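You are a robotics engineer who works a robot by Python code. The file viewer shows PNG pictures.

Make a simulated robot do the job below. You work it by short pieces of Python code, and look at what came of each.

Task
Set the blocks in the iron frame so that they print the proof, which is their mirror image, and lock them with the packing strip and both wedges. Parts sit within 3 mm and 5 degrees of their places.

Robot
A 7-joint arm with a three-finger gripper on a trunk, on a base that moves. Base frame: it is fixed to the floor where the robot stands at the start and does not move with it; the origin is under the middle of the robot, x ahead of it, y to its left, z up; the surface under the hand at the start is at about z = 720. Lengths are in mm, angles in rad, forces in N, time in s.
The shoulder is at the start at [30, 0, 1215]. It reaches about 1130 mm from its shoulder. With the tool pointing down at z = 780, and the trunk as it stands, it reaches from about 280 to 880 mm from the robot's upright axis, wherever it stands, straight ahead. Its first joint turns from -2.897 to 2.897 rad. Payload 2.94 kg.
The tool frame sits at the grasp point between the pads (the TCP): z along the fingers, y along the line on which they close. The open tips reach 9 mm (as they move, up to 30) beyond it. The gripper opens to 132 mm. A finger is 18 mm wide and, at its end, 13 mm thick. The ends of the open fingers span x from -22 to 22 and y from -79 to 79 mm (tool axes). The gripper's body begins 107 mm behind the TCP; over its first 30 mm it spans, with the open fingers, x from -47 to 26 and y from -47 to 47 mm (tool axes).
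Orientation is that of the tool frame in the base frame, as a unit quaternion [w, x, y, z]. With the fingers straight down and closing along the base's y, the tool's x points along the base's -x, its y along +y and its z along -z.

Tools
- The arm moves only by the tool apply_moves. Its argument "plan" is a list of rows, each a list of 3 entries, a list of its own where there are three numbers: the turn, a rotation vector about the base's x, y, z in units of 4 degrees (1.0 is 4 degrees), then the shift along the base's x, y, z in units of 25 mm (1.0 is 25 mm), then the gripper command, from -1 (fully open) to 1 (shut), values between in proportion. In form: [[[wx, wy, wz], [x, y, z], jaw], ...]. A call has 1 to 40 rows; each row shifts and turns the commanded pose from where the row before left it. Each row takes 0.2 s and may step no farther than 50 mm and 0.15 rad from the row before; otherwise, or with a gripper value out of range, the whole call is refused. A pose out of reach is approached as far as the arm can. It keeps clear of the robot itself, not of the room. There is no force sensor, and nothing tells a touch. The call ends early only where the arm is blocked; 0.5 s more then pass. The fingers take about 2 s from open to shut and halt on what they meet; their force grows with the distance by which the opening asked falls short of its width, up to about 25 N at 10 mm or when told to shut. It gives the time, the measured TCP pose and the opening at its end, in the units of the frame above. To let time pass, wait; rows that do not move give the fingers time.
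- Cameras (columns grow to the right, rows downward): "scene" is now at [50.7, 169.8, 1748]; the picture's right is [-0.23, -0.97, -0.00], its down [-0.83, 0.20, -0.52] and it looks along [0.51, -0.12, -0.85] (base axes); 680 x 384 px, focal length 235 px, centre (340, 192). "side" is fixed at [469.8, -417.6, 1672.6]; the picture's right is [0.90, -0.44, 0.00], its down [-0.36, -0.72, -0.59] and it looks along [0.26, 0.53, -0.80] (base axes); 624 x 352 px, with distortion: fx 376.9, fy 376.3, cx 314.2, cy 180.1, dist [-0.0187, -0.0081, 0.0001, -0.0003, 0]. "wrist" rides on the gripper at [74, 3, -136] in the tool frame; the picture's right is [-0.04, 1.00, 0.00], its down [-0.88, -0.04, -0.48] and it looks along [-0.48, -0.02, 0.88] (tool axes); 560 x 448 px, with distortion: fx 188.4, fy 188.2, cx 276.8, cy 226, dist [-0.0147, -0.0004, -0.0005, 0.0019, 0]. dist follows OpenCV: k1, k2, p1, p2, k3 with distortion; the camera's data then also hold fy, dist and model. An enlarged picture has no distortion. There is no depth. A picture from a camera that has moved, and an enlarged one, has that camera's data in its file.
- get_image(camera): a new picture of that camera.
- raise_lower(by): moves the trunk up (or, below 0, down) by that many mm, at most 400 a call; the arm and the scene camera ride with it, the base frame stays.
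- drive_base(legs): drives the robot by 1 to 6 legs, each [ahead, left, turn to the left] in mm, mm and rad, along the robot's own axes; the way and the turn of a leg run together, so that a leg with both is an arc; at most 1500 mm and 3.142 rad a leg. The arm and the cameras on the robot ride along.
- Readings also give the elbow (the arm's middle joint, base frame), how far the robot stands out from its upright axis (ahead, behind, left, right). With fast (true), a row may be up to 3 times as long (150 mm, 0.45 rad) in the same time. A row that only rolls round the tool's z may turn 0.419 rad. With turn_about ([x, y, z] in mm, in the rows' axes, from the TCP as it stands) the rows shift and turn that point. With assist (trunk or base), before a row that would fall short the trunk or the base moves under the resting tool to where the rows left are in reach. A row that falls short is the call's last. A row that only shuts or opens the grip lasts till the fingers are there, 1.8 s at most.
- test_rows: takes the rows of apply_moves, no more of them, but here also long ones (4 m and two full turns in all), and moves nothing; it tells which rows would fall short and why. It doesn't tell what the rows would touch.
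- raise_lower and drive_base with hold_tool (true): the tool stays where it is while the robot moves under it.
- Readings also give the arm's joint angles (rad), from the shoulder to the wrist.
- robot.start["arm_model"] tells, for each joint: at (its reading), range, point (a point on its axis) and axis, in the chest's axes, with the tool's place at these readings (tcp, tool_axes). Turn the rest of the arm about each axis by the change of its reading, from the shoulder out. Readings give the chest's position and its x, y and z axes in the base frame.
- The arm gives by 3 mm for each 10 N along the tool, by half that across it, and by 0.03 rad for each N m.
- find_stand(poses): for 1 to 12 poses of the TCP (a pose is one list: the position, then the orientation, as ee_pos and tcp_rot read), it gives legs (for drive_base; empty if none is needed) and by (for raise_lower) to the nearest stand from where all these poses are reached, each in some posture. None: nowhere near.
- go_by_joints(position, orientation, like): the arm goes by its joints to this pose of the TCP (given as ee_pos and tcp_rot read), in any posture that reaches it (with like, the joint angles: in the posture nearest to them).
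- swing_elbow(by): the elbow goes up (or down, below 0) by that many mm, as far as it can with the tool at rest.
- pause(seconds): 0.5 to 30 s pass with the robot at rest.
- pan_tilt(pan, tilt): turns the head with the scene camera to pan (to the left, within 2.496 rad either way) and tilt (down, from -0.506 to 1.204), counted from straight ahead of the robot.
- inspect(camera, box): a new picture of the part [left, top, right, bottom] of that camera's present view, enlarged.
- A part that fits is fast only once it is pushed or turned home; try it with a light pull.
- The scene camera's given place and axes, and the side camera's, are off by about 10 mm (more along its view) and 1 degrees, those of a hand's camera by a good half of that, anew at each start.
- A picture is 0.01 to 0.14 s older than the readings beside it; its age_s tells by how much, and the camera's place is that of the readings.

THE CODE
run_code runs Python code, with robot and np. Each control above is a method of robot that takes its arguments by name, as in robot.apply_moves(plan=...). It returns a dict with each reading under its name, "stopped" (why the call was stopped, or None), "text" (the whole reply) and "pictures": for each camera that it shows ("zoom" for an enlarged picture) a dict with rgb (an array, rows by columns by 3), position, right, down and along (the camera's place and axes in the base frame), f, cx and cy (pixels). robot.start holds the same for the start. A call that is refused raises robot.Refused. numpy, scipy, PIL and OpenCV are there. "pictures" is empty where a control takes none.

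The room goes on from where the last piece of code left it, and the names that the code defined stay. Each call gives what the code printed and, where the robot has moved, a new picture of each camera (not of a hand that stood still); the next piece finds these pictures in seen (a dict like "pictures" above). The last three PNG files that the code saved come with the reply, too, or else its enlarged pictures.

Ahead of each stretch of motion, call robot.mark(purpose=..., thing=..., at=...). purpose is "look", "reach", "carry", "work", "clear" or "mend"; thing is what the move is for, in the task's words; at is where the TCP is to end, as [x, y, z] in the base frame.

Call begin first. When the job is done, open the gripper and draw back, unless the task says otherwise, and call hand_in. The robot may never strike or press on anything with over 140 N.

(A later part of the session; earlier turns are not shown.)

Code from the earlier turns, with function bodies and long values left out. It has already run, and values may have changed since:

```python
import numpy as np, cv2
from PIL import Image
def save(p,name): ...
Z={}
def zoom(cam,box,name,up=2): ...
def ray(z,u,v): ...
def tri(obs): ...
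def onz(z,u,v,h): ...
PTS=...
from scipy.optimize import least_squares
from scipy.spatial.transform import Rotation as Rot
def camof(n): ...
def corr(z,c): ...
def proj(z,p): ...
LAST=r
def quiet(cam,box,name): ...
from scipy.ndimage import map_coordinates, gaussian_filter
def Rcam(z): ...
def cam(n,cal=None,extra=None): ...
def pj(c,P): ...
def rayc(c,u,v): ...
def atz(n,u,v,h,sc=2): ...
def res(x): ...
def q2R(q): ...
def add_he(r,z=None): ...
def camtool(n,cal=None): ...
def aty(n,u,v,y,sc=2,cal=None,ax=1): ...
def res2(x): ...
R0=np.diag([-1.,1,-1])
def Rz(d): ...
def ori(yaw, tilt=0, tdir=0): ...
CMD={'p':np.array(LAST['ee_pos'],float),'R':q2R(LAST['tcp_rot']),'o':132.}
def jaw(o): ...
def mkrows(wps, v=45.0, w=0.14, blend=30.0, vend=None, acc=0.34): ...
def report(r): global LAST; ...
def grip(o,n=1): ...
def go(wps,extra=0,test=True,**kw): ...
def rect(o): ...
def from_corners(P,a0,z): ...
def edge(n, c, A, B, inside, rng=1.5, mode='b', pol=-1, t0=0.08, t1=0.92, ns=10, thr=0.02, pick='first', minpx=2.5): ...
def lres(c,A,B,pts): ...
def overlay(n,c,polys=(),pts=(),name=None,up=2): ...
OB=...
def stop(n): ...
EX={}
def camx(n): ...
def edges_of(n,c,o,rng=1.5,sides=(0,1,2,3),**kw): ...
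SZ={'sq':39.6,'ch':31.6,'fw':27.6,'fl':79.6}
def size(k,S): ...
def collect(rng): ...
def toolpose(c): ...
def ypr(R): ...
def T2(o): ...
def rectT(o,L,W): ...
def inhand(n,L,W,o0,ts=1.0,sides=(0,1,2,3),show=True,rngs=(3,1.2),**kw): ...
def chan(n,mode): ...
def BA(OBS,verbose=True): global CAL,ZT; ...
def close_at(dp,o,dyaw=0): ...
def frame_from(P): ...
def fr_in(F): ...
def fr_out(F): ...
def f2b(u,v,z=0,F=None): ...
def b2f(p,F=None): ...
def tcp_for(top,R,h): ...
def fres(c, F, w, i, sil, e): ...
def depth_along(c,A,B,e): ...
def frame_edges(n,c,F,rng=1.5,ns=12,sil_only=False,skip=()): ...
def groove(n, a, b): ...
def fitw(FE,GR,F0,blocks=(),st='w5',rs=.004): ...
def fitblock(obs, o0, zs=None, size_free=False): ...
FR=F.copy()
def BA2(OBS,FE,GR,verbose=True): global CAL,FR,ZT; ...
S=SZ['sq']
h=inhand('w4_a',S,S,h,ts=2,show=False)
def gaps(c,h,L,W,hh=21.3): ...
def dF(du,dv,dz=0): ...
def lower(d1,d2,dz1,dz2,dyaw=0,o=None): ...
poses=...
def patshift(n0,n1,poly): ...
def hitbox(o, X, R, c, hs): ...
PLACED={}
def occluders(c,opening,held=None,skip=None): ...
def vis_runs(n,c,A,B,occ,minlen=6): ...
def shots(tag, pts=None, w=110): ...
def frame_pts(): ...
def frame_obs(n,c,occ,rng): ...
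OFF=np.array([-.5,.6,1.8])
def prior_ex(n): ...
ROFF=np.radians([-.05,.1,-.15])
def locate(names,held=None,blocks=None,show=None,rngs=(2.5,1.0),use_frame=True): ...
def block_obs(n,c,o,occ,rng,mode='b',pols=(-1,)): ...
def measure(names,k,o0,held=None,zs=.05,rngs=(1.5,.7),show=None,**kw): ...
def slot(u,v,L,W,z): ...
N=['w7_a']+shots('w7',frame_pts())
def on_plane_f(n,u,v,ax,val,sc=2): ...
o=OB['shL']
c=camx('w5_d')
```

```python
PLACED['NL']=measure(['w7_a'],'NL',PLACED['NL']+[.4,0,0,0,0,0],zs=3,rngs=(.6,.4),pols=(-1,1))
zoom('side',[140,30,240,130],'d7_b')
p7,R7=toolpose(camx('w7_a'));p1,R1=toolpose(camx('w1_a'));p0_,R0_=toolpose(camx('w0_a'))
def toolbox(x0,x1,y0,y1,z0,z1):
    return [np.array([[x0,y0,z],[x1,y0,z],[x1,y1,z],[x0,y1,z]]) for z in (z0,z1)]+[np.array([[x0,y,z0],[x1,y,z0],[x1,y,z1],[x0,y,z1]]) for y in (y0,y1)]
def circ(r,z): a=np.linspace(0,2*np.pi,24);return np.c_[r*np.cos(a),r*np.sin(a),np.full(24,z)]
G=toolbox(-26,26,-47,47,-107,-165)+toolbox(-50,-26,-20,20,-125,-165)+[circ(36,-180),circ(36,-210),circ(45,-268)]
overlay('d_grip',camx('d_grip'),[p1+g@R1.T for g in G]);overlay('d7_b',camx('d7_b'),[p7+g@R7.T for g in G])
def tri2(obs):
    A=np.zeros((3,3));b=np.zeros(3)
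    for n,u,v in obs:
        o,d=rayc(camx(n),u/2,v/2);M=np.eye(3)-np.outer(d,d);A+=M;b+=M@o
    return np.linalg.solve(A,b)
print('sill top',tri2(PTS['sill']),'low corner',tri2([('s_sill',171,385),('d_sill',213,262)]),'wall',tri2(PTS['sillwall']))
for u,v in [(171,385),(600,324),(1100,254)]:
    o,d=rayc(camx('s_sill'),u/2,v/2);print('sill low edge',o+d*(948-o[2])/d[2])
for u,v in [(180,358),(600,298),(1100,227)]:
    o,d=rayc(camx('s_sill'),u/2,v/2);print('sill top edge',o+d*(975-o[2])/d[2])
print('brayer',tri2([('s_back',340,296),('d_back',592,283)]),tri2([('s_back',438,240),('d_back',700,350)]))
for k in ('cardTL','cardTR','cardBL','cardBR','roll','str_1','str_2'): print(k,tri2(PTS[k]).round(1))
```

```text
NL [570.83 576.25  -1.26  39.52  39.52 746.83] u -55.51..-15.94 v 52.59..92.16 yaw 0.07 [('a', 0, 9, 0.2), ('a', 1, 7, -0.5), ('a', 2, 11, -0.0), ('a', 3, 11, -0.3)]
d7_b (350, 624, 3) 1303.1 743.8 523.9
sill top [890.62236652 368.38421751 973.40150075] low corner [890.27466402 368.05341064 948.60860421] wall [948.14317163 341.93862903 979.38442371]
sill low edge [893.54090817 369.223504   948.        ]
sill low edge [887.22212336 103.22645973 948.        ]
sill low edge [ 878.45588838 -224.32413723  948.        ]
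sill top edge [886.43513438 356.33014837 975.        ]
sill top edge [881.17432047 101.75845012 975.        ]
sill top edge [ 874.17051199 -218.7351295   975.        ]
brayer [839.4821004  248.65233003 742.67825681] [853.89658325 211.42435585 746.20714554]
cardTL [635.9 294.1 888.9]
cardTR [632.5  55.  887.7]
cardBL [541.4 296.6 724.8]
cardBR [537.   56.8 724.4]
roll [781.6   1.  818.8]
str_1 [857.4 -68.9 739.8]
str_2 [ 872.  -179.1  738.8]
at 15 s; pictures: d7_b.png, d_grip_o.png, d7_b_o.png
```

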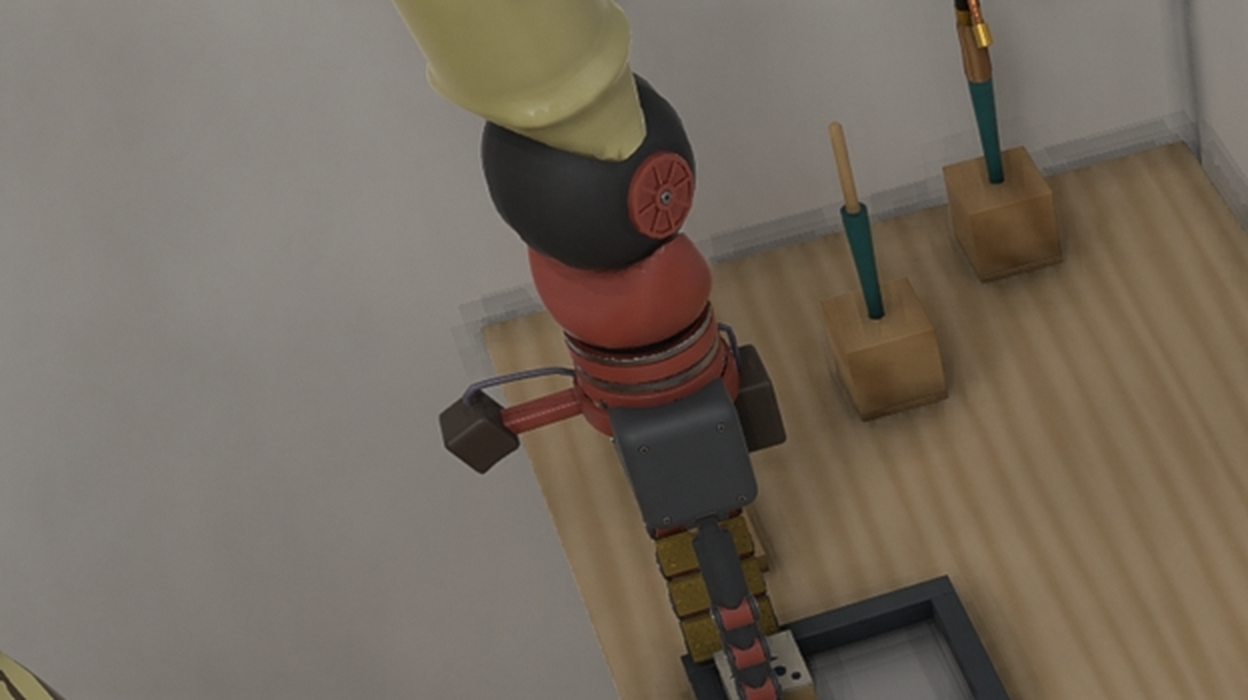

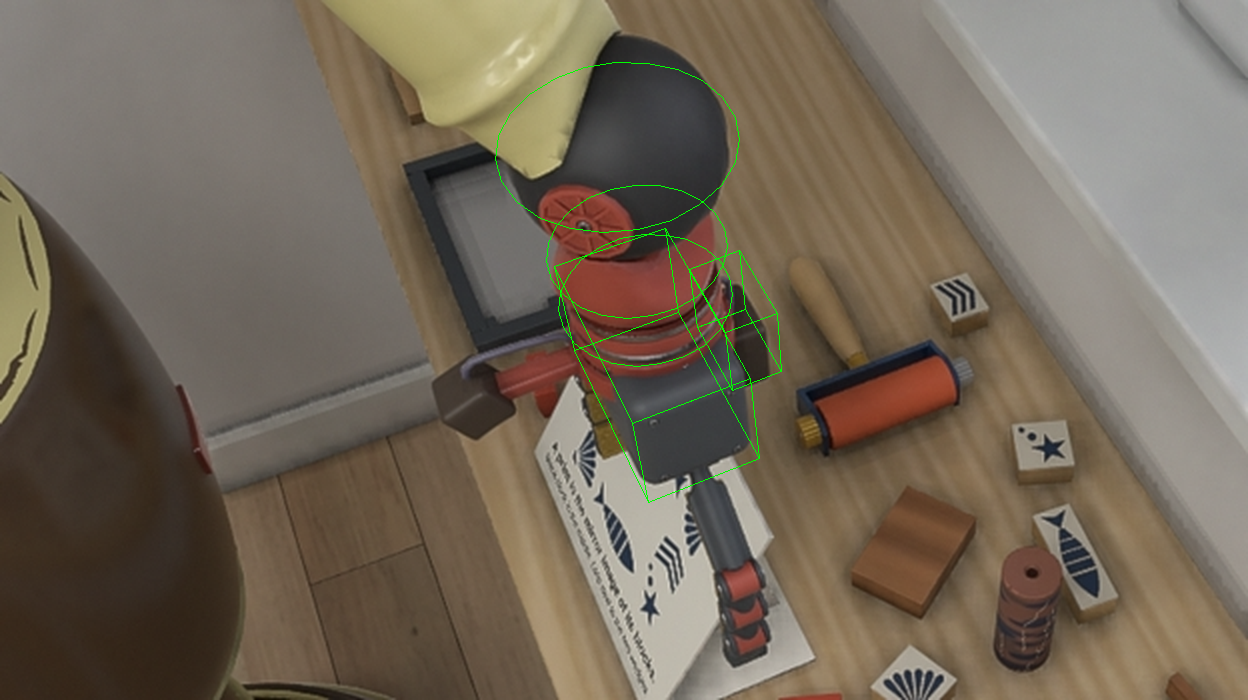

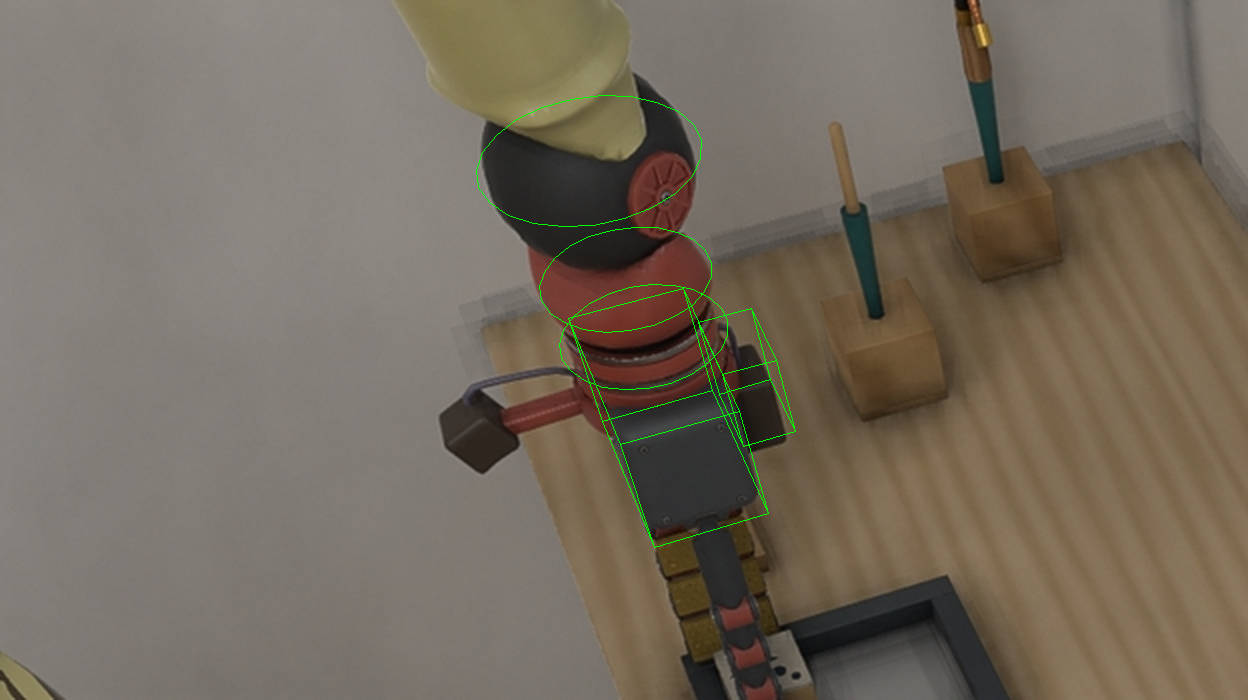

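```python
def tri_tool(obs):
    A=np.zeros((3,3));b=np.zeros(3)
    for n,u,v,p,R in obs:
        o,d=rayc(camx(n),u/2,v/2);o=R.T@(o-p);d=R.T@d;M=np.eye(3)-np.outer(d,d);A+=M;b+=M@o
    return np.linalg.solve(A,b)
print('cam cube centre',tri_tool([('d7_b',479,431,p7,R7),('d_grip',472,402,p1,R1),('s_grip',706,494,p0_,R0_)]),'low corner',tri_tool([('d7_b',483,473,p7,R7),('d_grip',476,441,p1,R1)]),tri_tool([('d7_b',440,433,p7,R7),('d_grip',430,385,p1,R1)]))
print('handle tip',tri2([('s_back',10,490),('d_back',238,75)]),'bar near',atz('d_back',243,416,745),'arm near',atz('d_back',315,560,745),'arm far',atz('d_back',668,420,745))
print('tray',[atz('s2_a',u,v,745).round(0) for u,v in [(640,108),(818,118),(857,372),(668,362)]])
print('wax card',tri2([('s_sill',1130,227),('d_strip',1246,285)]),atz('s_sill',1135,656,722))
def surf(x0,x1,y0,y1,z0,z1,st=6):
    ax=[np.linspace(a,b,max(2,int(abs(b-a)/st)+1)) for a,b in((x0,x1),(y0,y1),(z0,z1))]
    P=np.array(np.meshgrid(*ax,indexing='ij')).reshape(3,-1).T
    m=np.zeros(len(P),bool)
    for i,a in enumerate(ax): m|=(P[:,i]==a[0])|(P[:,i]==a[-1])
    return P[m]
def ext(o): return 30-65*(1-np.sqrt(1-((o/2-18)/65)**2))
def hand_pts(o):
    hw=o/2;e=ext(o);D={}
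    f=[]
    for sg,xw in((1,22),(-1,9)):
        f+=[surf(-xw,xw,sg*hw,sg*(hw+13),e-18,e,3),surf(-xw-2,xw+2,sg*hw,sg*(hw+22),e-85,e-18)]
        for t in np.linspace(0,1,8):
            y=hw*(1-t)+18*t;z=(e-85)*(1-t)-107*t;f.append(surf(-xw,xw,sg*y,sg*(y+22),z-3,z+3))
    D['fing']=np.concatenate(f)
    D['body']=np.concatenate([surf(-26,26,-47,47,-107,-165),surf(-47,-26,-20,20,-118,-157)])
    cube=surf(-14,14,-14,14,-14,14,5)@Rot.from_euler('y',-28.5,degrees=True).as_matrix().T+[80,3,-148]
    D['cam']=np.concatenate([cube,surf(30,70,-8,10,-145,-162)])
    D['wrist']=np.concatenate([circ(36,z) for z in np.arange(-150,-211,-6)]+[circ(39,z) for z in np.arange(-215,-245,-6)]+[circ(np.sqrt(46**2-z*z),-268+z) for z in np.arange(-42,43,6)])
    return D
def obox(c,yaw,L,W,z0,z1): return (Rz(yaw),np.array([c[0],c[1],(z0+z1)/2]),np.array([L/2,W/2,(z1-z0)/2]))
def obstacles():
    O={'sill':obox(np.array([889,278,0])+Rz(-1.4)@[100,-610,0],-1.4,200,1400,946,977),'wall':obox([996,200],-1.4,100,2000,700,976),
       'sleeve':obox([781.6,1],0,36,36,720,820),'brayer':obox([786,222],-2,140,62,720,760),'handle':obox([792,315],-2,26,135,720,752),'tray':obox([718,-100],-12,140,90,720,748),
       'waxcard':obox([810,-530],-1.4,170,600,720,1010),'foot':obox([592,176],-1.1,120,242,720,724),'table':obox([700,400],-1.4,460,1300,690,719.5)}
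    a=np.array([539.2,176.7,724.6]);b=np.array([634.2,174.5,888.3]);ez=(b-a)/np.linalg.norm(b-a);ey=Rz(-1.0)@[0,1,0];ex=np.cross(ey,ez)
    O['card']=(np.stack([ex,ey,ez],1),(a+b)/2+ex*1.,np.array([2.5,120.5,np.linalg.norm(b-a)/2+1]))
    for k,o in LOOSE.items(): O[k]=obox(o,o[2],o[3],o[4],720,o[5])
    for k,o in PLACED.items(): O[k]=obox(o,o[2],o[3],o[4],725.5,o[5])
    for nm,u,v,L,W in (('fN',-(FR[3]+FR[5])/2,0,FR[5],FR[4]+2*FR[5]),('fF',(FR[3]+FR[5])/2,0,FR[5],FR[4]+2*FR[5]),('fL',0,(FR[4]+FR[5])/2,FR[3],FR[5]),('fR',0,-(FR[4]+FR[5])/2,FR[3],FR[5]),('lug0',0,-87.9,14.8,10),('lug1',52.6,-87.9,8.2,10),('lug2',-52.6,-87.9,8.2,10)):
        O[nm]=obox(f2b(u,v),FR[2],L,W,720,FR[6])
    return O
def sdist(P,b):
    q=np.abs((P-b[1])@b[0])-b[2];return np.linalg.norm(np.maximum(q,0),axis=1)+np.minimum(q.max(1),0)
def check(wps,held=None,ignore=(),lim=12,**kw):
    rows,poses=mkrows(wps,**kw);O=obstacles();best={}
    seq=[(CMD['p'],CMD['R'],CMD['o'])]+poses;dense=[]
    for a,b in zip(seq[:-1],seq[1:]):
        m=max(1,int(np.linalg.norm(b[0]-a[0])/6),2)
        rv=Rot.from_matrix(b[1]@a[1].T).as_rotvec()
        for t in np.arange(1,m+1)/m: dense.append((a[0]+(b[0]-a[0])*t,Rot.from_rotvec(rv*t).as_matrix()@a[1],a[2]+(b[2]-a[2])*t))
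    for j,(p,R,o) in enumerate(dense):
        D=hand_pts(o if held is None else held[2])
        if held is not None:
            hh,L,W,H=held;D['held']=surf(-L/2,L/2,-W/2,W/2,0,H,4)@T2(hh).T+hh[:3]
        for part,P in D.items():
            Q=p+OFF+P@R.T
            for k,b in O.items():
                if k in ignore: continue
                d=sdist(Q,b).min()
                if d<lim and d<best.get((part,k),(1e9,))[0]: best[(part,k)]=(round(float(d),1),round(j/(len(dense)-1),2))
    print(len(rows),'rows;',robot.test_rows(plan=rows)['text'] if len(rows)<=40 else 'TOO LONG',best)
LOOSE={k:OB[k] for k in ('chB','chF','fiB','fiF','shL','shR','stB')}
LOOSE['bl']=from_corners([atz('d_mid',u,v,739.6) for u,v in [(419,107),(603,193),(460,423),(270,333)]],34,739.6)
LOOSE['wR']=from_corners([atz('w1_a',u,v,749) for u,v in [(983,696),(920,678),(968,529),(1032,544)]],-20,749)
LOOSE['wL']=from_corners([atz('s4_a',u,v,749) for u,v in [(1025,405),(1153,397),(1160,442),(1030,450)]],-8,749)
LOOSE['strip']=np.array([861,-124.5,7.5,9,111,739.6])
for k in ('bl','wR','wL'):print(k,LOOSE[k].round(1))
def grasp_pose(o,yaw,tilt=0,tdir=0,depth=7.,off=(0,0),w=40):
    R=ori(yaw,tilt,tdir);tip=np.array([o[0],o[1],o[5]-depth])+Rz(o[2])@[off[0],off[1],0]
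    return tip-R[:,2]*ext(w)-OFF,R
o=OB['chB'];g,Rg=grasp_pose(o,o[2],11,o[2],6.5);print(g)
W1=[(CMD['p']+[0,0,35],CMD['R'],48),([790,345,812],ori(o[2],11,o[2]),54),(g+[-22,3,24],Rg,54),(g,Rg,54)]
check(W1)
```

```text
cam cube centre [  79.14832414    2.3449486  -153.60267919] low corner [  83.87259085   -7.18519644 -139.4247364 ] [  93.90105778   32.82600767 -135.70858504]
handle tip [784.5647515  368.84939314 738.26437006] bar near [730.97190409 247.77424241 745.        ] arm near [728.10151826 195.02140538 745.        ] arm far [834.93698448 194.57303632 745.        ]
tray [array([802., -91., 745.]), array([ 776., -177.,  745.]), array([ 633., -130.,  745.]), array([659., -44., 745.])]
wax card [ 853.40575689 -232.7418388   985.44937869] [ 713.5217849  -232.07731604  722.        ]
bl [748.6  95.   34.5  78.9  54.9 739.6]
wR [632.   11.1 -19.8  38.5  15.4 749. ]
wL [566.2 344.   -8.6  14.7  39.6 749. ]
[874.93681761 277.45290374 762.02071002]
13 rows; every row is in reach {('fing', 'NL'): (4.2, 0.0), ('fing', 'fN'): (8.5, 0.0), ('fing', 'fL'): (8.5, 0.0), ('fing', 'brayer'): (-5.9, 0.95), ('fing', 'chB'): (6.8, 0.99), ('body', 'sill'): (11.5, 0.97), ('fing', 'table'): (11.3, 1.0)}
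at 15 s; pictures: scene, wrist, side
```

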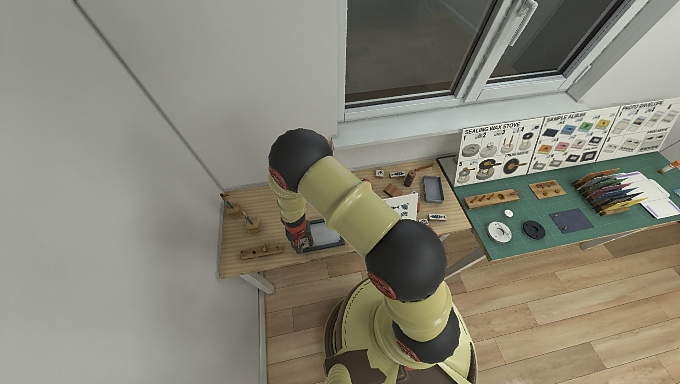

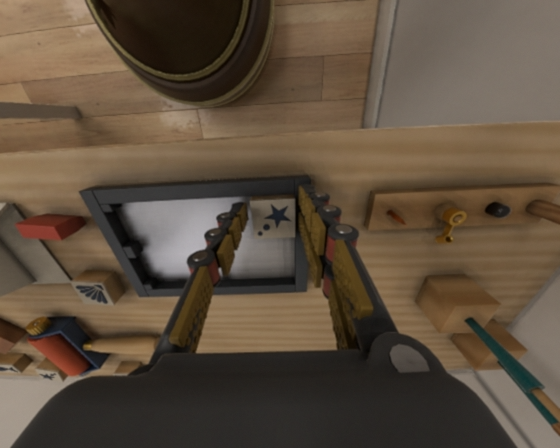

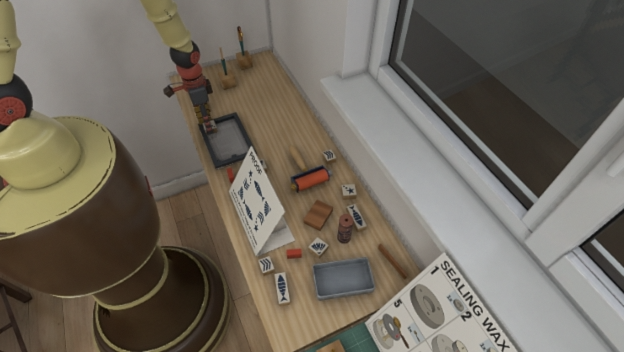

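```python
_obst=obstacles
def obstacles():
    O=_obst();O['brayer']=obox([784,221],-1,114,60,720,749);O['roller']=obox([784,214],-1,104,40,720,760);O['knobs']=obox([784,212],-1,146,24,720,750);O['tray']=obox([717.5,-110.5],-17.5,152,93,720,747)
    return O
g,Rg=grasp_pose(o,o[2],11.5,o[2],6.5)
W1=[(CMD['p']+[0,0,35],CMD['R'],48),([800,335,815],Rg,54),(g+[-15,1,21],Rg,54)]
check(W1+[(g,Rg,54)])
```

```text
13 rows; every row is in reach {('fing', 'NL'): (4.2, 0.0), ('fing', 'fN'): (8.6, 0.0), ('fing', 'fL'): (8.6, 0.0), ('fing', 'brayer'): (9.5, 0.93), ('fing', 'chB'): (7.1, 0.99), ('body', 'sill'): (10.9, 0.97), ('fing', 'knobs'): (9.3, 1.0), ('fing', 'table'): (11.1, 1.0)}
at 15 s; pictures: scene, wrist, side
```

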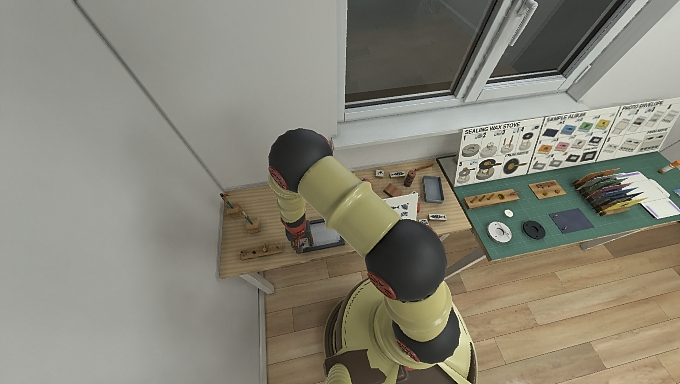

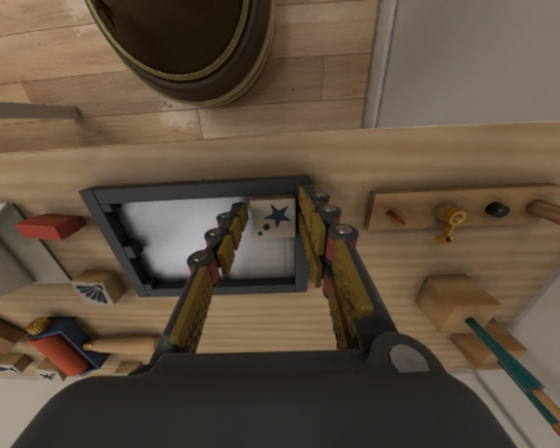

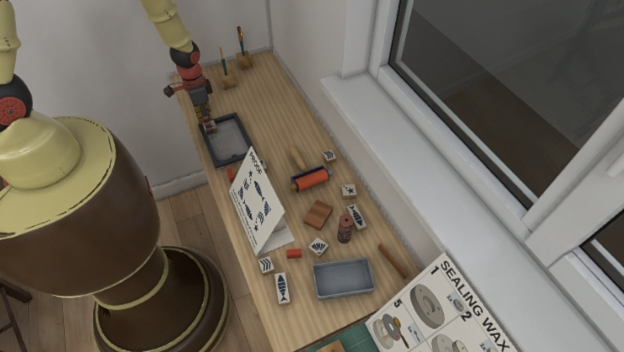

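```python
W1=[(CMD['p']+[0,0,48],CMD['R'],48),([800,335,820],Rg,54),(g+[-15,1,21],Rg,54)]
robot.mark(purpose='reach',thing='chevron block',at=list(g))
r=go(W1,acc=.25,blend=20)
def box_at(tag,P,w=100):
    z=robot.get_image(camera='wrist')['pictures']['wrist'];Z[tag+'_full']=z;q=pj(cam(tag+'_full'),np.array(P)).reshape(-1,2).mean(0)
    l=int(np.clip(q[0]-w/2,0,560-w));t=int(np.clip(q[1]-w*.4,0,448-w*.8));return [l,t,l+w,int(t+w*.8)]
def tool_rel(n,o,h0=None,ts=.3,show=True,**kw):
    # pose of a resting block in the tool frame, starting from the map
    c=cam(n,None,prior_ex(n));p,R=toolpose(c);t=R.T@(np.array([o[0],o[1],o[5]])-p);M=R.T@Rz(o[2])@R0
    e=Rot.from_matrix(M).as_euler('YXZ',degrees=True);h0=np.r_[t,e[2],e[1],e[0]];print('expected     ',h0.round(2))
    return inhand(n,o[3],o[4],h0,ts=ts,show=show,**kw)
quiet('wrist',box_at('w8',rect(o)),'w8_a')
h=tool_rel('w8_a',o)
zoom('side',[270,60,400,200],'d8_a')
```

```text
t 19.0 pos [860.6, 279.9, 783.6] err [0.9 1.4 0.6] rot err deg [-0.31  0.14 -0.03] open 53.9 stopped None q [0.072, 0.773, 0.562, 1.265, 0.009, 0.335, -0.035]
expected      [-11.92  -0.24  47.15  -0.15  -0.05  11.4 ]
in tool frame [-12.    -0.43  45.78   0.33  -0.19  11.24] [(0, 10, 0.04), (1, 8, -0.03), (2, 10, 0.03), (3, 10, -0.01)]
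d8_a (350, 624, 3) 938.5 259.8 300.4
at 19 s; pictures: scene, wrist, side, w8_a_o.png, d8_a.png
```

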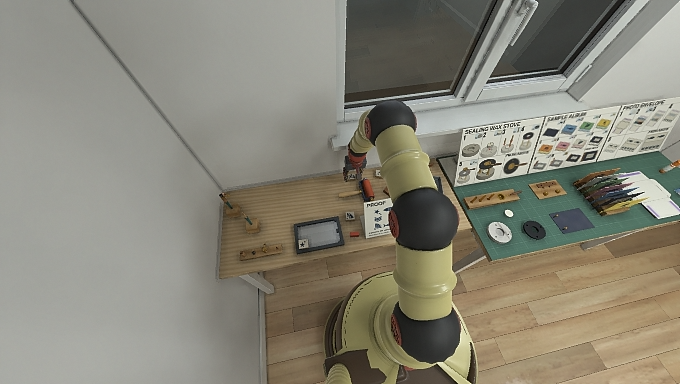

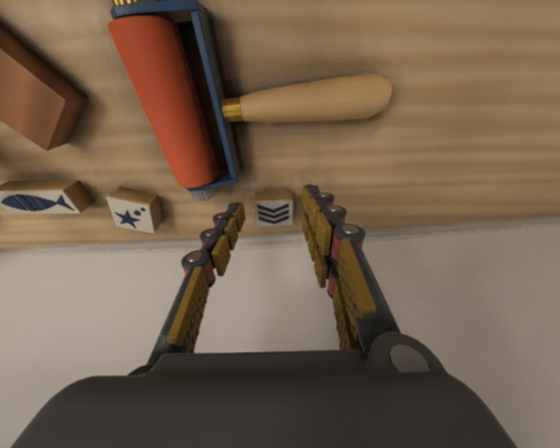

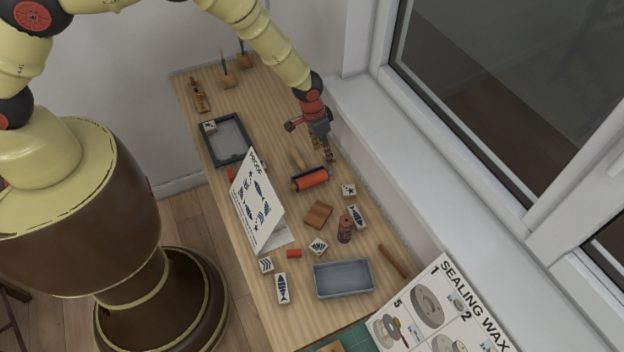

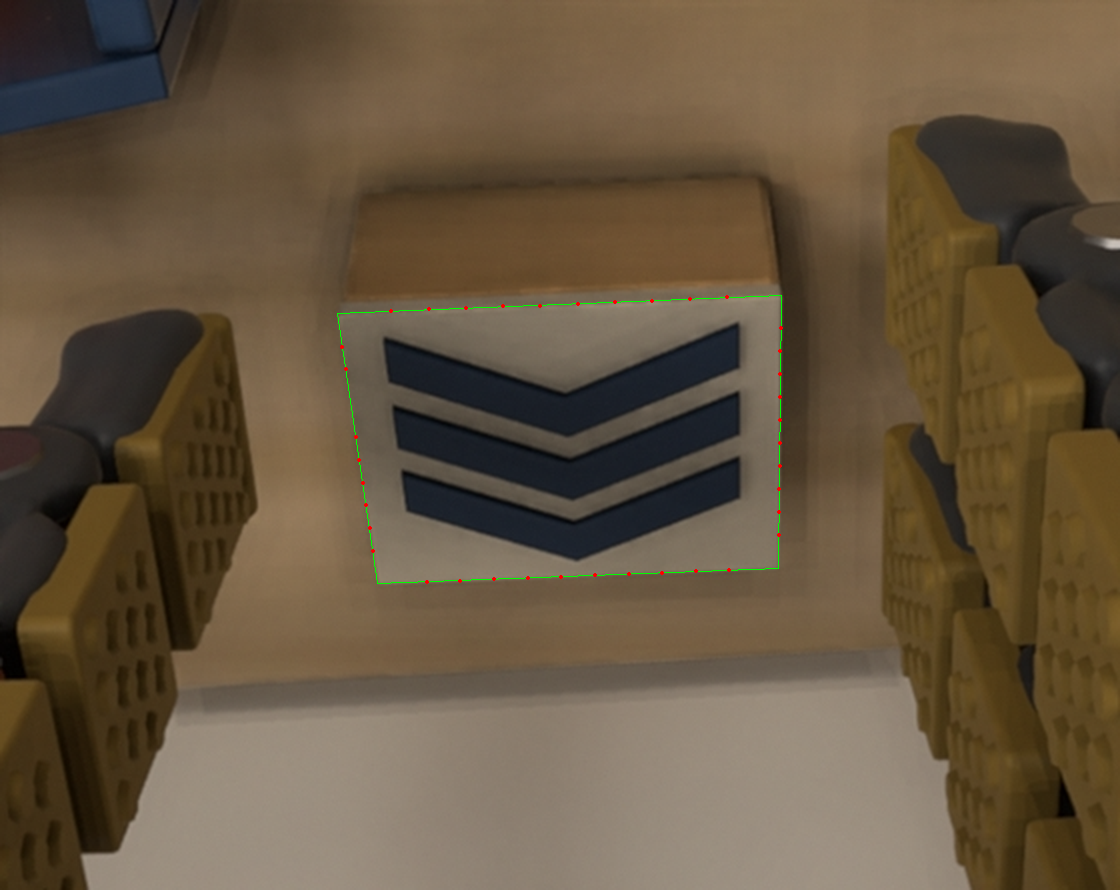

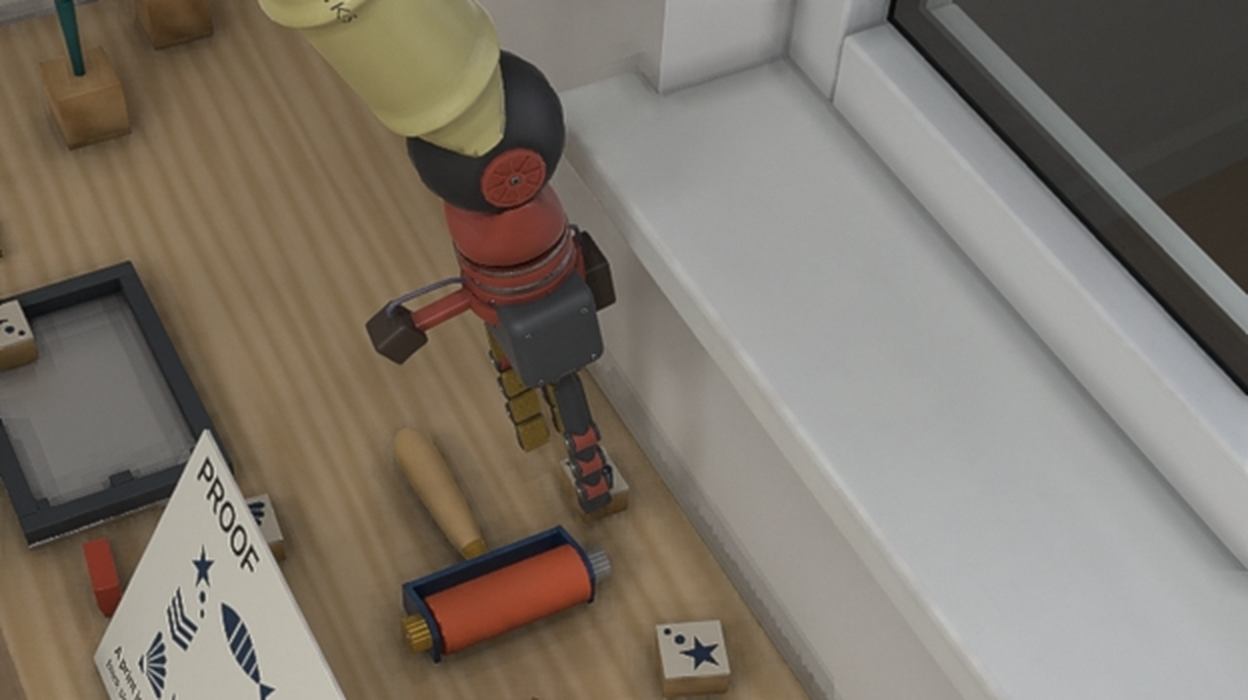

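```python
quiet('scene',[280,205,393,269],'s8_a');quiet('side',[175,100,279,159],'d8_b')
def locate_far(n,rng=2.0,blocks={}):
    x=np.zeros(6)
    for rg in (rng,1.2):
        c=cam(n,None,x);occ=[(Rz(o[2]),np.array([o[0],o[1],o[5]-10]),np.array([o[3]/2+.1,o[4]/2+.1,10.])) for o in PLACED.values()]+[obstacles()['card']]
        FO=frame_obs(n,c,occ,rg)[0];BO=[(rect(o),i,e) for k,o in blocks.items() for i,e in block_obs(n,c,o,occ,rg)]
        def f(x):
            c=cam(n,None,x);return np.concatenate([x[:3]/1.,x[3:]/.002]+[fres(c,FR,*e)/.4 for e in FO]+[(lres(c,Q[i],Q[(i+1)%4],e)+.13)/.4 for Q,i,e in BO])
        x=least_squares(f,x,loss='cauchy').x
    EX[stop(n)]=x;print(n,x.round(4),[(w+str(i),round(float(fres(camx(n),FR,w,i,s_,e).mean()),2)) for w,i,s_,e in FO])
locate_far('s8_a',blocks={'shL':OB['shL']});locate_far('d8_b')
def measure_far(names,k,o0,zs=3,**kw):
    global occluders
    keep=occluders
    occluders=lambda c,op,held=None,skip=None:[(Rz(o[2]),np.array([o[0],o[1],o[5]-10]),np.array([o[3]/2+.1,o[4]/2+.1,10.])) for kk,o in PLACED.items() if kk!=skip]+[obstacles()['card']]
    try: return measure(names,k,o0,zs=zs,**kw)
    finally: occluders=keep
nl=measure_far(['s8_a','d8_b'],'NL',PLACED['NL'],rngs=(1.5,1.2))
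def go_in(h,want,o_close,yaw_want=0,via=None,v=14):
    d=CMD['R']@(np.array(h[:3])-np.array(want));R=Rz(-(h[3]-yaw_want))@CMD['R']
    wps=([(CMD['p']+d+np.array(via),R,CMD['o'])] if via is not None else [])+[(CMD['p']+d,R,CMD['o'])]
    rows,poses=mkrows(wps,v=v,acc=.5,blend=6)
    rows+=[[[0,0,0],[0,0,0],rows[-1][2]],[[0,0,0],[0,0,0],jaw(o_close)]]
    r=robot.apply_moves(plan=rows);CMD['p'],CMD['R'],_=poses[-1];CMD['o']=o_close;report(r);return r
r=go_in(h,[-1.3,0,23.4],33)
quiet('wrist',[225,165,325,245],'w9_a')
h=inhand('w9_a',SZ['ch'],S,[-1.3,0,23.4,0,0,11.3],ts=2,rngs=(1.5,.8))
```

```text
s8_a [ 0.0089  0.2247 -0.6318 -0.0004 -0.0002  0.0001] [('i2', -0.03), ('o0', -0.0), ('o1', 0.13), ('o3', 2.44)]
d8_b [-0.1399 -0.1059  0.0814  0.0001  0.0002 -0.0005] [('i2', -0.01), ('o0', -0.01), ('o3', 0.0)]
NL [570.71 575.71  -1.31  39.52  39.52 747.14] u -55.60..-16.07 v 52.06..91.59 yaw 0.02 [('a', 0, 11, 0.1), ('a', 1, 11, -0.2), ('a', 2, 11, -0.2), ('a', 3, 11, -0.1), ('b', 0, 11, -0.3), ('b', 1, 11, -0.2), ('b', 2, 11, -0.2), ('b', 3, 11, -0.2)]
t 21.5 pos [874.3, 277.8, 766.2] err [-0.3  0.4  3. ] rot err deg [-0.39 -0.21 -0.17] open 39.5 stopped None q [0.07, 0.836, 0.546, 1.21, -0.005, 0.34, -0.014]
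in tool frame [-1.71 -0.03 24.25 -0.18 -0.64 11.15] [(0, 10, 0.01), (1, 4, -0.13), (2, 10, 0.01), (3, 9, -0.02)]
at 21 s; pictures: scene, wrist, side, w9_a_o.png
```

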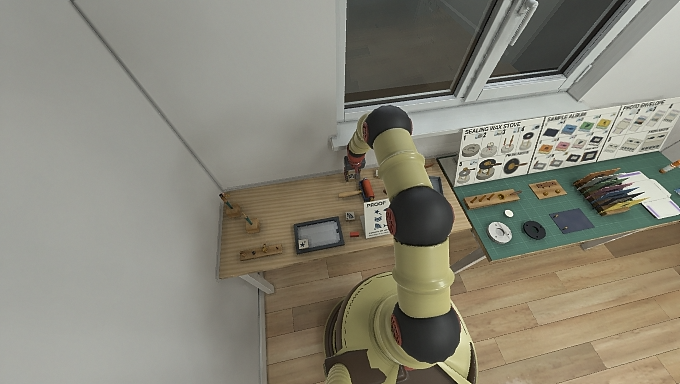

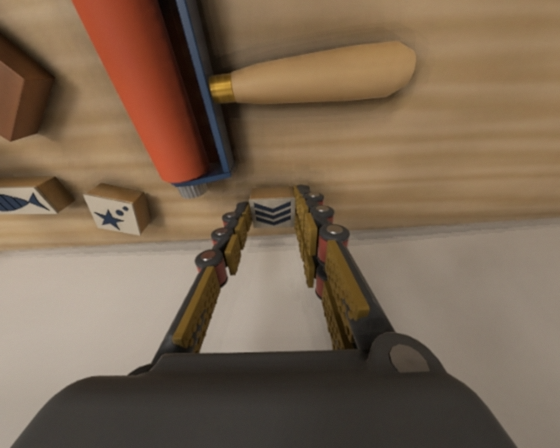

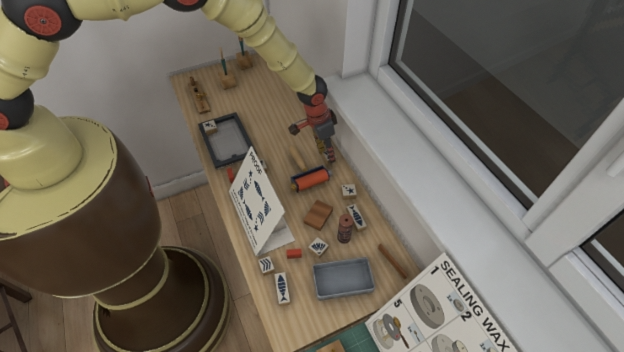

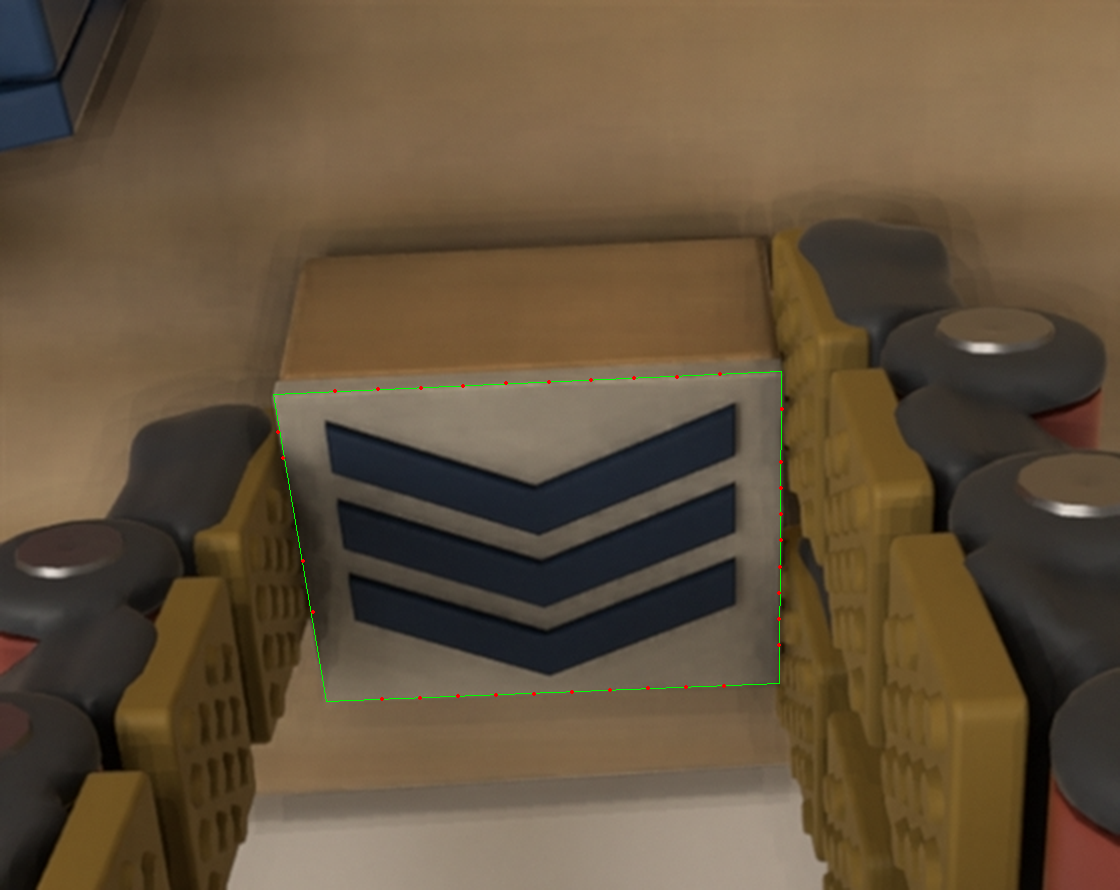

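```python
PLACED['NL']=np.r_[(PLACED['NL'][:2]+nl[:2])/2,nl[2:5],747.0];ZS=747.0
del LOOSE['chB']
HH=21.5
def place_pose(h,u,v,z,byaw,use_tilt_x=False):
    # tool pose that puts the held block level at (u,v), top at z; byaw: direction of the block's own -x(tool) axis relative to the frame
    hh=np.array(h,float).copy()
    if not use_tilt_x: hh[4]=0
    R=Rz(FR[2]+byaw)@R0@T2(hh).T
    return f2b(u,v,z)-R@hh[:3]-OFF,R
hov,Rt=place_pose(h,7.3,72.4,747+HH+3,0)
held=(h,SZ['ch'],S,HH)
W=[(CMD['p']+[-22,2,26],CMD['R'],33),([800,330,835],CMD['R'],33),(hov+[0,0,25],Rt,33),(hov,Rt,33)]
check(W,held,acc=.25)
robot.mark(purpose='carry',thing='chevron block',at=list(hov-[0,0,22]))
```

```text
13 rows; every row is in reach {('held', 'table'): (4.5, 0.0), ('body', 'sill'): (11.5, 0.01), ('fing', 'brayer'): (11.7, 0.06), ('held', 'NL'): (8.0, 1.0), ('held', 'fL'): (11.7, 1.0)}
at 21 s; pictures: scene, wrist, side
```

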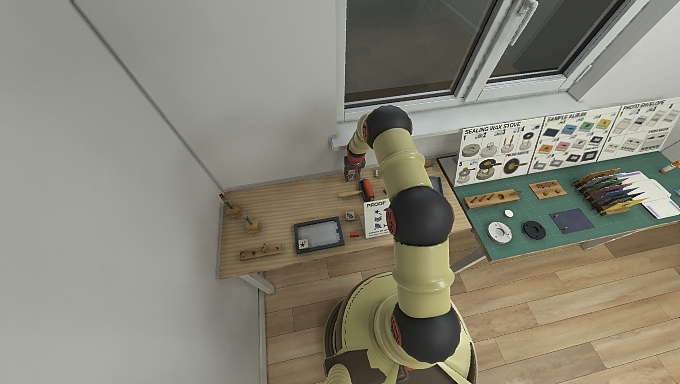

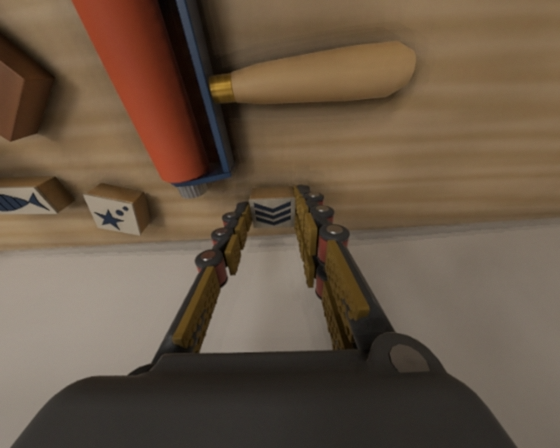

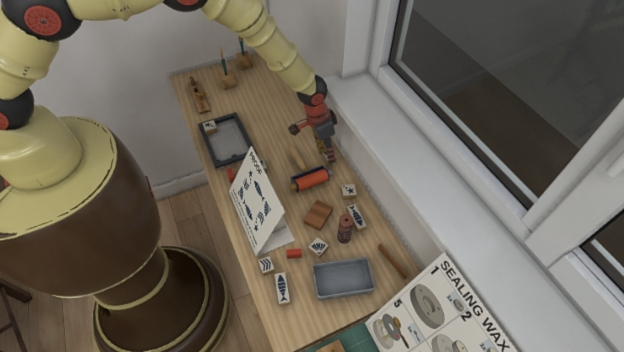

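```python
hov,Rt=place_pose(h,7.3,72.2,763.5,0)
W=[(CMD['p']+[-22,2,26],CMD['R'],33),([800,330,830],CMD['R'],33),(hov+[0,0,30],Rt,33),(hov,Rt,33)]
r=go(W,acc=.25,blend=25)
def report_held(held,c):
    hh,L,W,H=held;T,B=gaps(c,hh,L,W,H)
    p,R=toolpose(c);M=Rz(FR[2]).T@R@T2(hh);yaw=(np.degrees(np.arctan2(M[1,0],M[0,0]))+45)%90-45
    print('held bottom u %.2f..%.2f v %.2f..%.2f z %.2f..%.2f | top u %.2f..%.2f v %.2f..%.2f z %.2f | yaw %.2f'%(B[:,0].min(),B[:,0].max(),B[:,1].min(),B[:,1].max(),B[:,2].min(),B[:,2].max(),T[:,0].min(),T[:,0].max(),T[:,1].min(),T[:,1].max(),T[:,2].mean(),yaw),'centre',B.mean(0).round(2))
    hw=LAST['opening']/2;e=ext(LAST['opening'])
    print('  tips',[b2f(p+R@q).round(1).tolist() for q in ([22,hw,e],[-22,hw,e],[9,-hw,e],[-9,-hw,e])])
    return T,B,yaw
quiet('wrist',[225,165,325,245],'w10_a');d=patshift('w9_a','w10_a',rectT(h,SZ['ch']-3,S-3))
N=['w10_a']+shots('w10',frame_pts())
p,R=locate(N,held,blocks={'shL':OB['shL']})
T,B,yw=report_held(held,camx('w10_a'))
nl=measure(N,'NL',PLACED['NL'],held,pols=(-1,1),rngs=(1,.5))
overlay('w10_a',camx('w10_a'),[rect(nl),fr_in(FR),np.array([f2b(*q) for q in B])])
```

```text
t 24.6 pos [607.3, 574.1, 785.2] err [-0.7 -0.6  0. ] rot err deg [-0.17  0.13 -0.24] open 39.5 stopped None q [-0.574, 0.236, 1.154, 1.421, -0.583, 0.201, 1.169]
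pattern shift px [[0.2, -0.0], [-0.2, 0.0], [-0.1, -0.0], [0.2, -0.1]] 0.983
tool-cmd [-1.53  0.04  1.22] rot deg [-0.12  0.31 -0.18] sd [0.07 0.09 0.07]
   [('a', 'o3', 4, 0.3), ('1', 'o0', 14, -0.2), ('1', 'o3', 4, 0.1), ('2', 'o0', 14, -0.1), ('2', 'o1', 12, -0.1), ('3', 'i2', 4, -0.0), ('3', 'o1', 13, -0.3), ('4', 'i2', 4, 0.0), ('4', 'o3', 4, 0.2), ('5', 'i2', 14, 0.0), ('6', 'o0', 13, 0.2), ('6', 'o0', 4, 0.3)] [('a', 'g3', 1.2), ('1', 'g3', -0.1), ('2', 'g1', -0.4), ('3', 'g1', -0.2), ('4', 'g3', 0.5)] [('2', 'b0', -0.2), ('2', 'b1', -0.1), ('2', 'b2', -0.1), ('2', 'b3', -0.1)]
held bottom u -9.81..21.89 v 51.93..91.54 z 741.13..741.65 | top u -9.69..22.00 v 51.74..91.35 z 762.89 | yaw -0.18 centre [  6.04  71.74 741.39]
  tips [[-15.9, 91.4, 752.8], [27.3, 91.2, 761.0], [-3.4, 51.9, 755.3], [14.3, 51.8, 758.7]]
NL [570.68 576.12  -1.37  39.52  39.52 747.  ] u -55.65..-16.10 v 52.47..92.01 yaw -0.04 [('a', 0, 11, -0.1), ('a', 1, 4, -0.4), ('a', 3, 4, -0.5), ('1', 0, 11, -0.2), ('1', 1, 4, 1.7), ('1', 3, 4, -0.4), ('4', 0, 11, 0.0), ('4', 1, 10, -0.4), ('4', 2, 11, 0.1), ('4', 3, 11, -0.3)]
at 25 s; pictures: scene, wrist, side, w10_a_o.png
```

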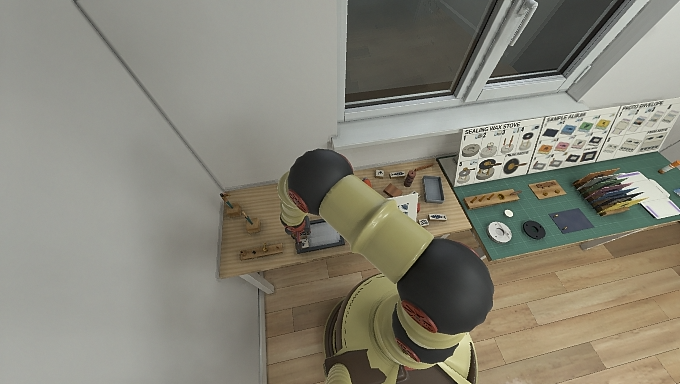

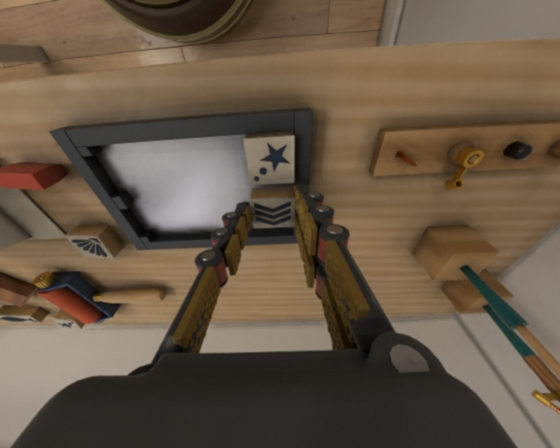

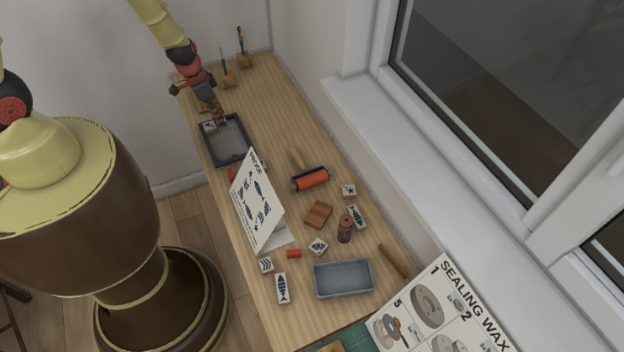

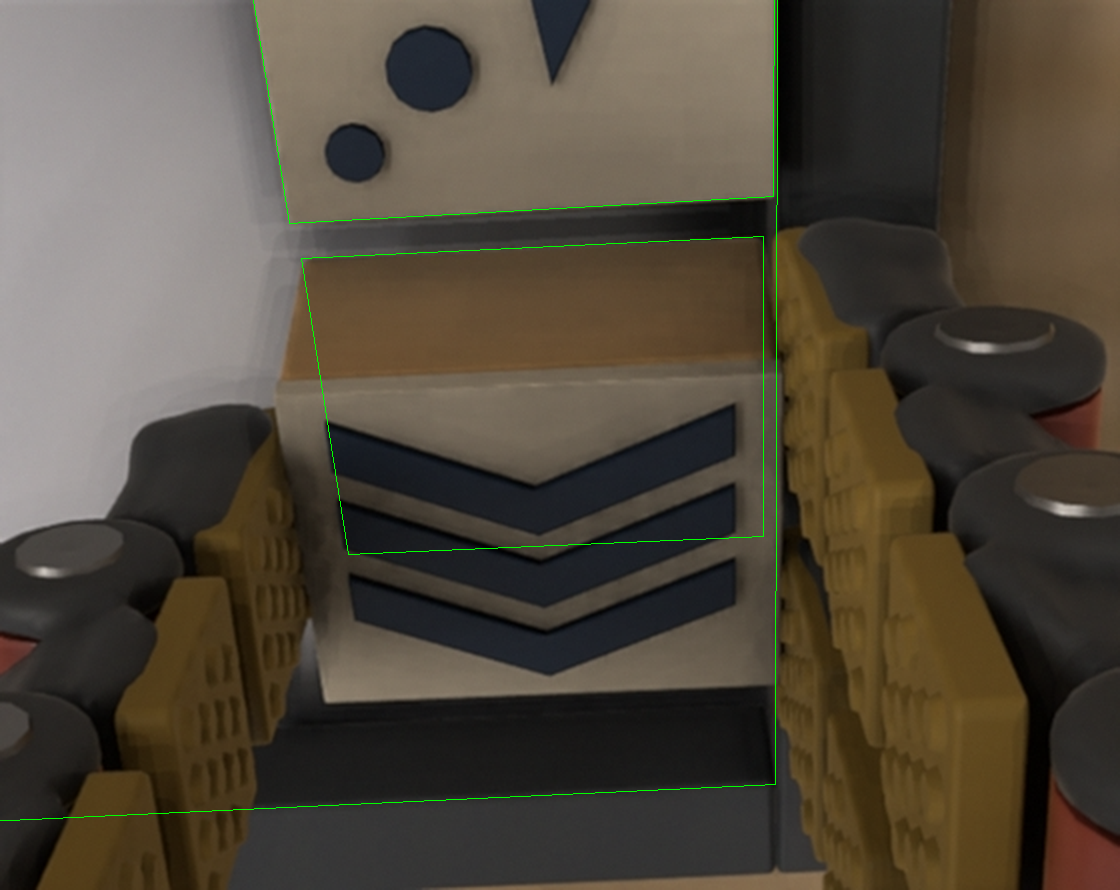

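```python
PLACED['NL']=nl
r=lower((2.2,.5),(2.2,.7),8,13.5,dyaw=.2)
robot.mark(purpose='clear',thing='chevron block',at=list(CMD['p']))
r=grip(47)
PLACED['ML']=slot(8.3,72.4,SZ['ch'],S,ZS)
quiet('wrist',[225,165,325,245],'w11_a');N=['w11_a']+shots('w11',frame_pts())
p,R=locate(N,blocks={'shL':OB['shL']})
PLACED['NL']=measure(N,'NL',PLACED['NL'],pols=(-1,1),rngs=(1,.5))
PLACED['ML']=measure(N,'ML',PLACED['ML'],pols=(-1,1),rngs=(1,.5),show='w11_a')
```

```text
t 25.9 pos [608.9, 575.6, 773.2] err [-1.3  0.3  1.5] rot err deg [-0.06  0.01 -0.43] open 39.5 stopped None q [-0.572, 0.26, 1.173, 1.382, -0.599, 0.194, 1.183]
t 27.0 pos [608.6, 575.5, 773.0] err [-1.6  0.2  1.3] rot err deg [0.23 0.12 0.18] open 47.1 stopped None q [-0.571, 0.265, 1.164, 1.391, -0.592, 0.187, 1.168]
tool-cmd [-1.61  0.75  2.16] rot deg [0.16 0.29 0.19] sd [0.08 0.09 0.08]
   [('1', 'o0', 14, -0.1), ('2', 'o0', 13, 0.0), ('2', 'o1', 10, -0.1), ('3', 'o1', 12, -0.2), ('4', 'o3', 5, 0.5), ('5', 'i2', 14, 0.0), ('6', 'o0', 12, 0.2)] [('1', 'g3', 0.8), ('2', 'g1', -0.3), ('3', 'g1', -0.1), ('4', 'g3', 0.1)] [('2', 'b2', -0.1), ('2', 'b3', -0.1)]
NL [570.67 576.17  -1.37  39.52  39.52 747.1 ] u -55.66..-16.11 v 52.52..92.06 yaw -0.04 [('a', 0, 11, -0.2), ('a', 1, 6, -0.4), ('a', 3, 5, -0.5), ('1', 0, 11, -0.2), ('1', 1, 4, -0.4), ('1', 3, 4, -0.3), ('4', 0, 11, 0.1), ('4', 1, 11, -0.3), ('4', 2, 11, 0.0), ('4', 3, 11, -0.4)]
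ML [614.37 575.66  -0.    31.57  39.52 746.98] u -8.42..24.05 v 52.68..92.92 yaw 1.32 [('a', 0, 11, -0.0), ('a', 1, 7, -0.2), ('a', 2, 11, -0.1), ('a', 3, 9, -0.3), ('1', 0, 11, 0.0), ('1', 1, 7, -0.3), ('1', 2, 11, -0.0), ('1', 3, 9, -0.1)]
at 27 s; pictures: scene, wrist, side, w11_a_o.png
```

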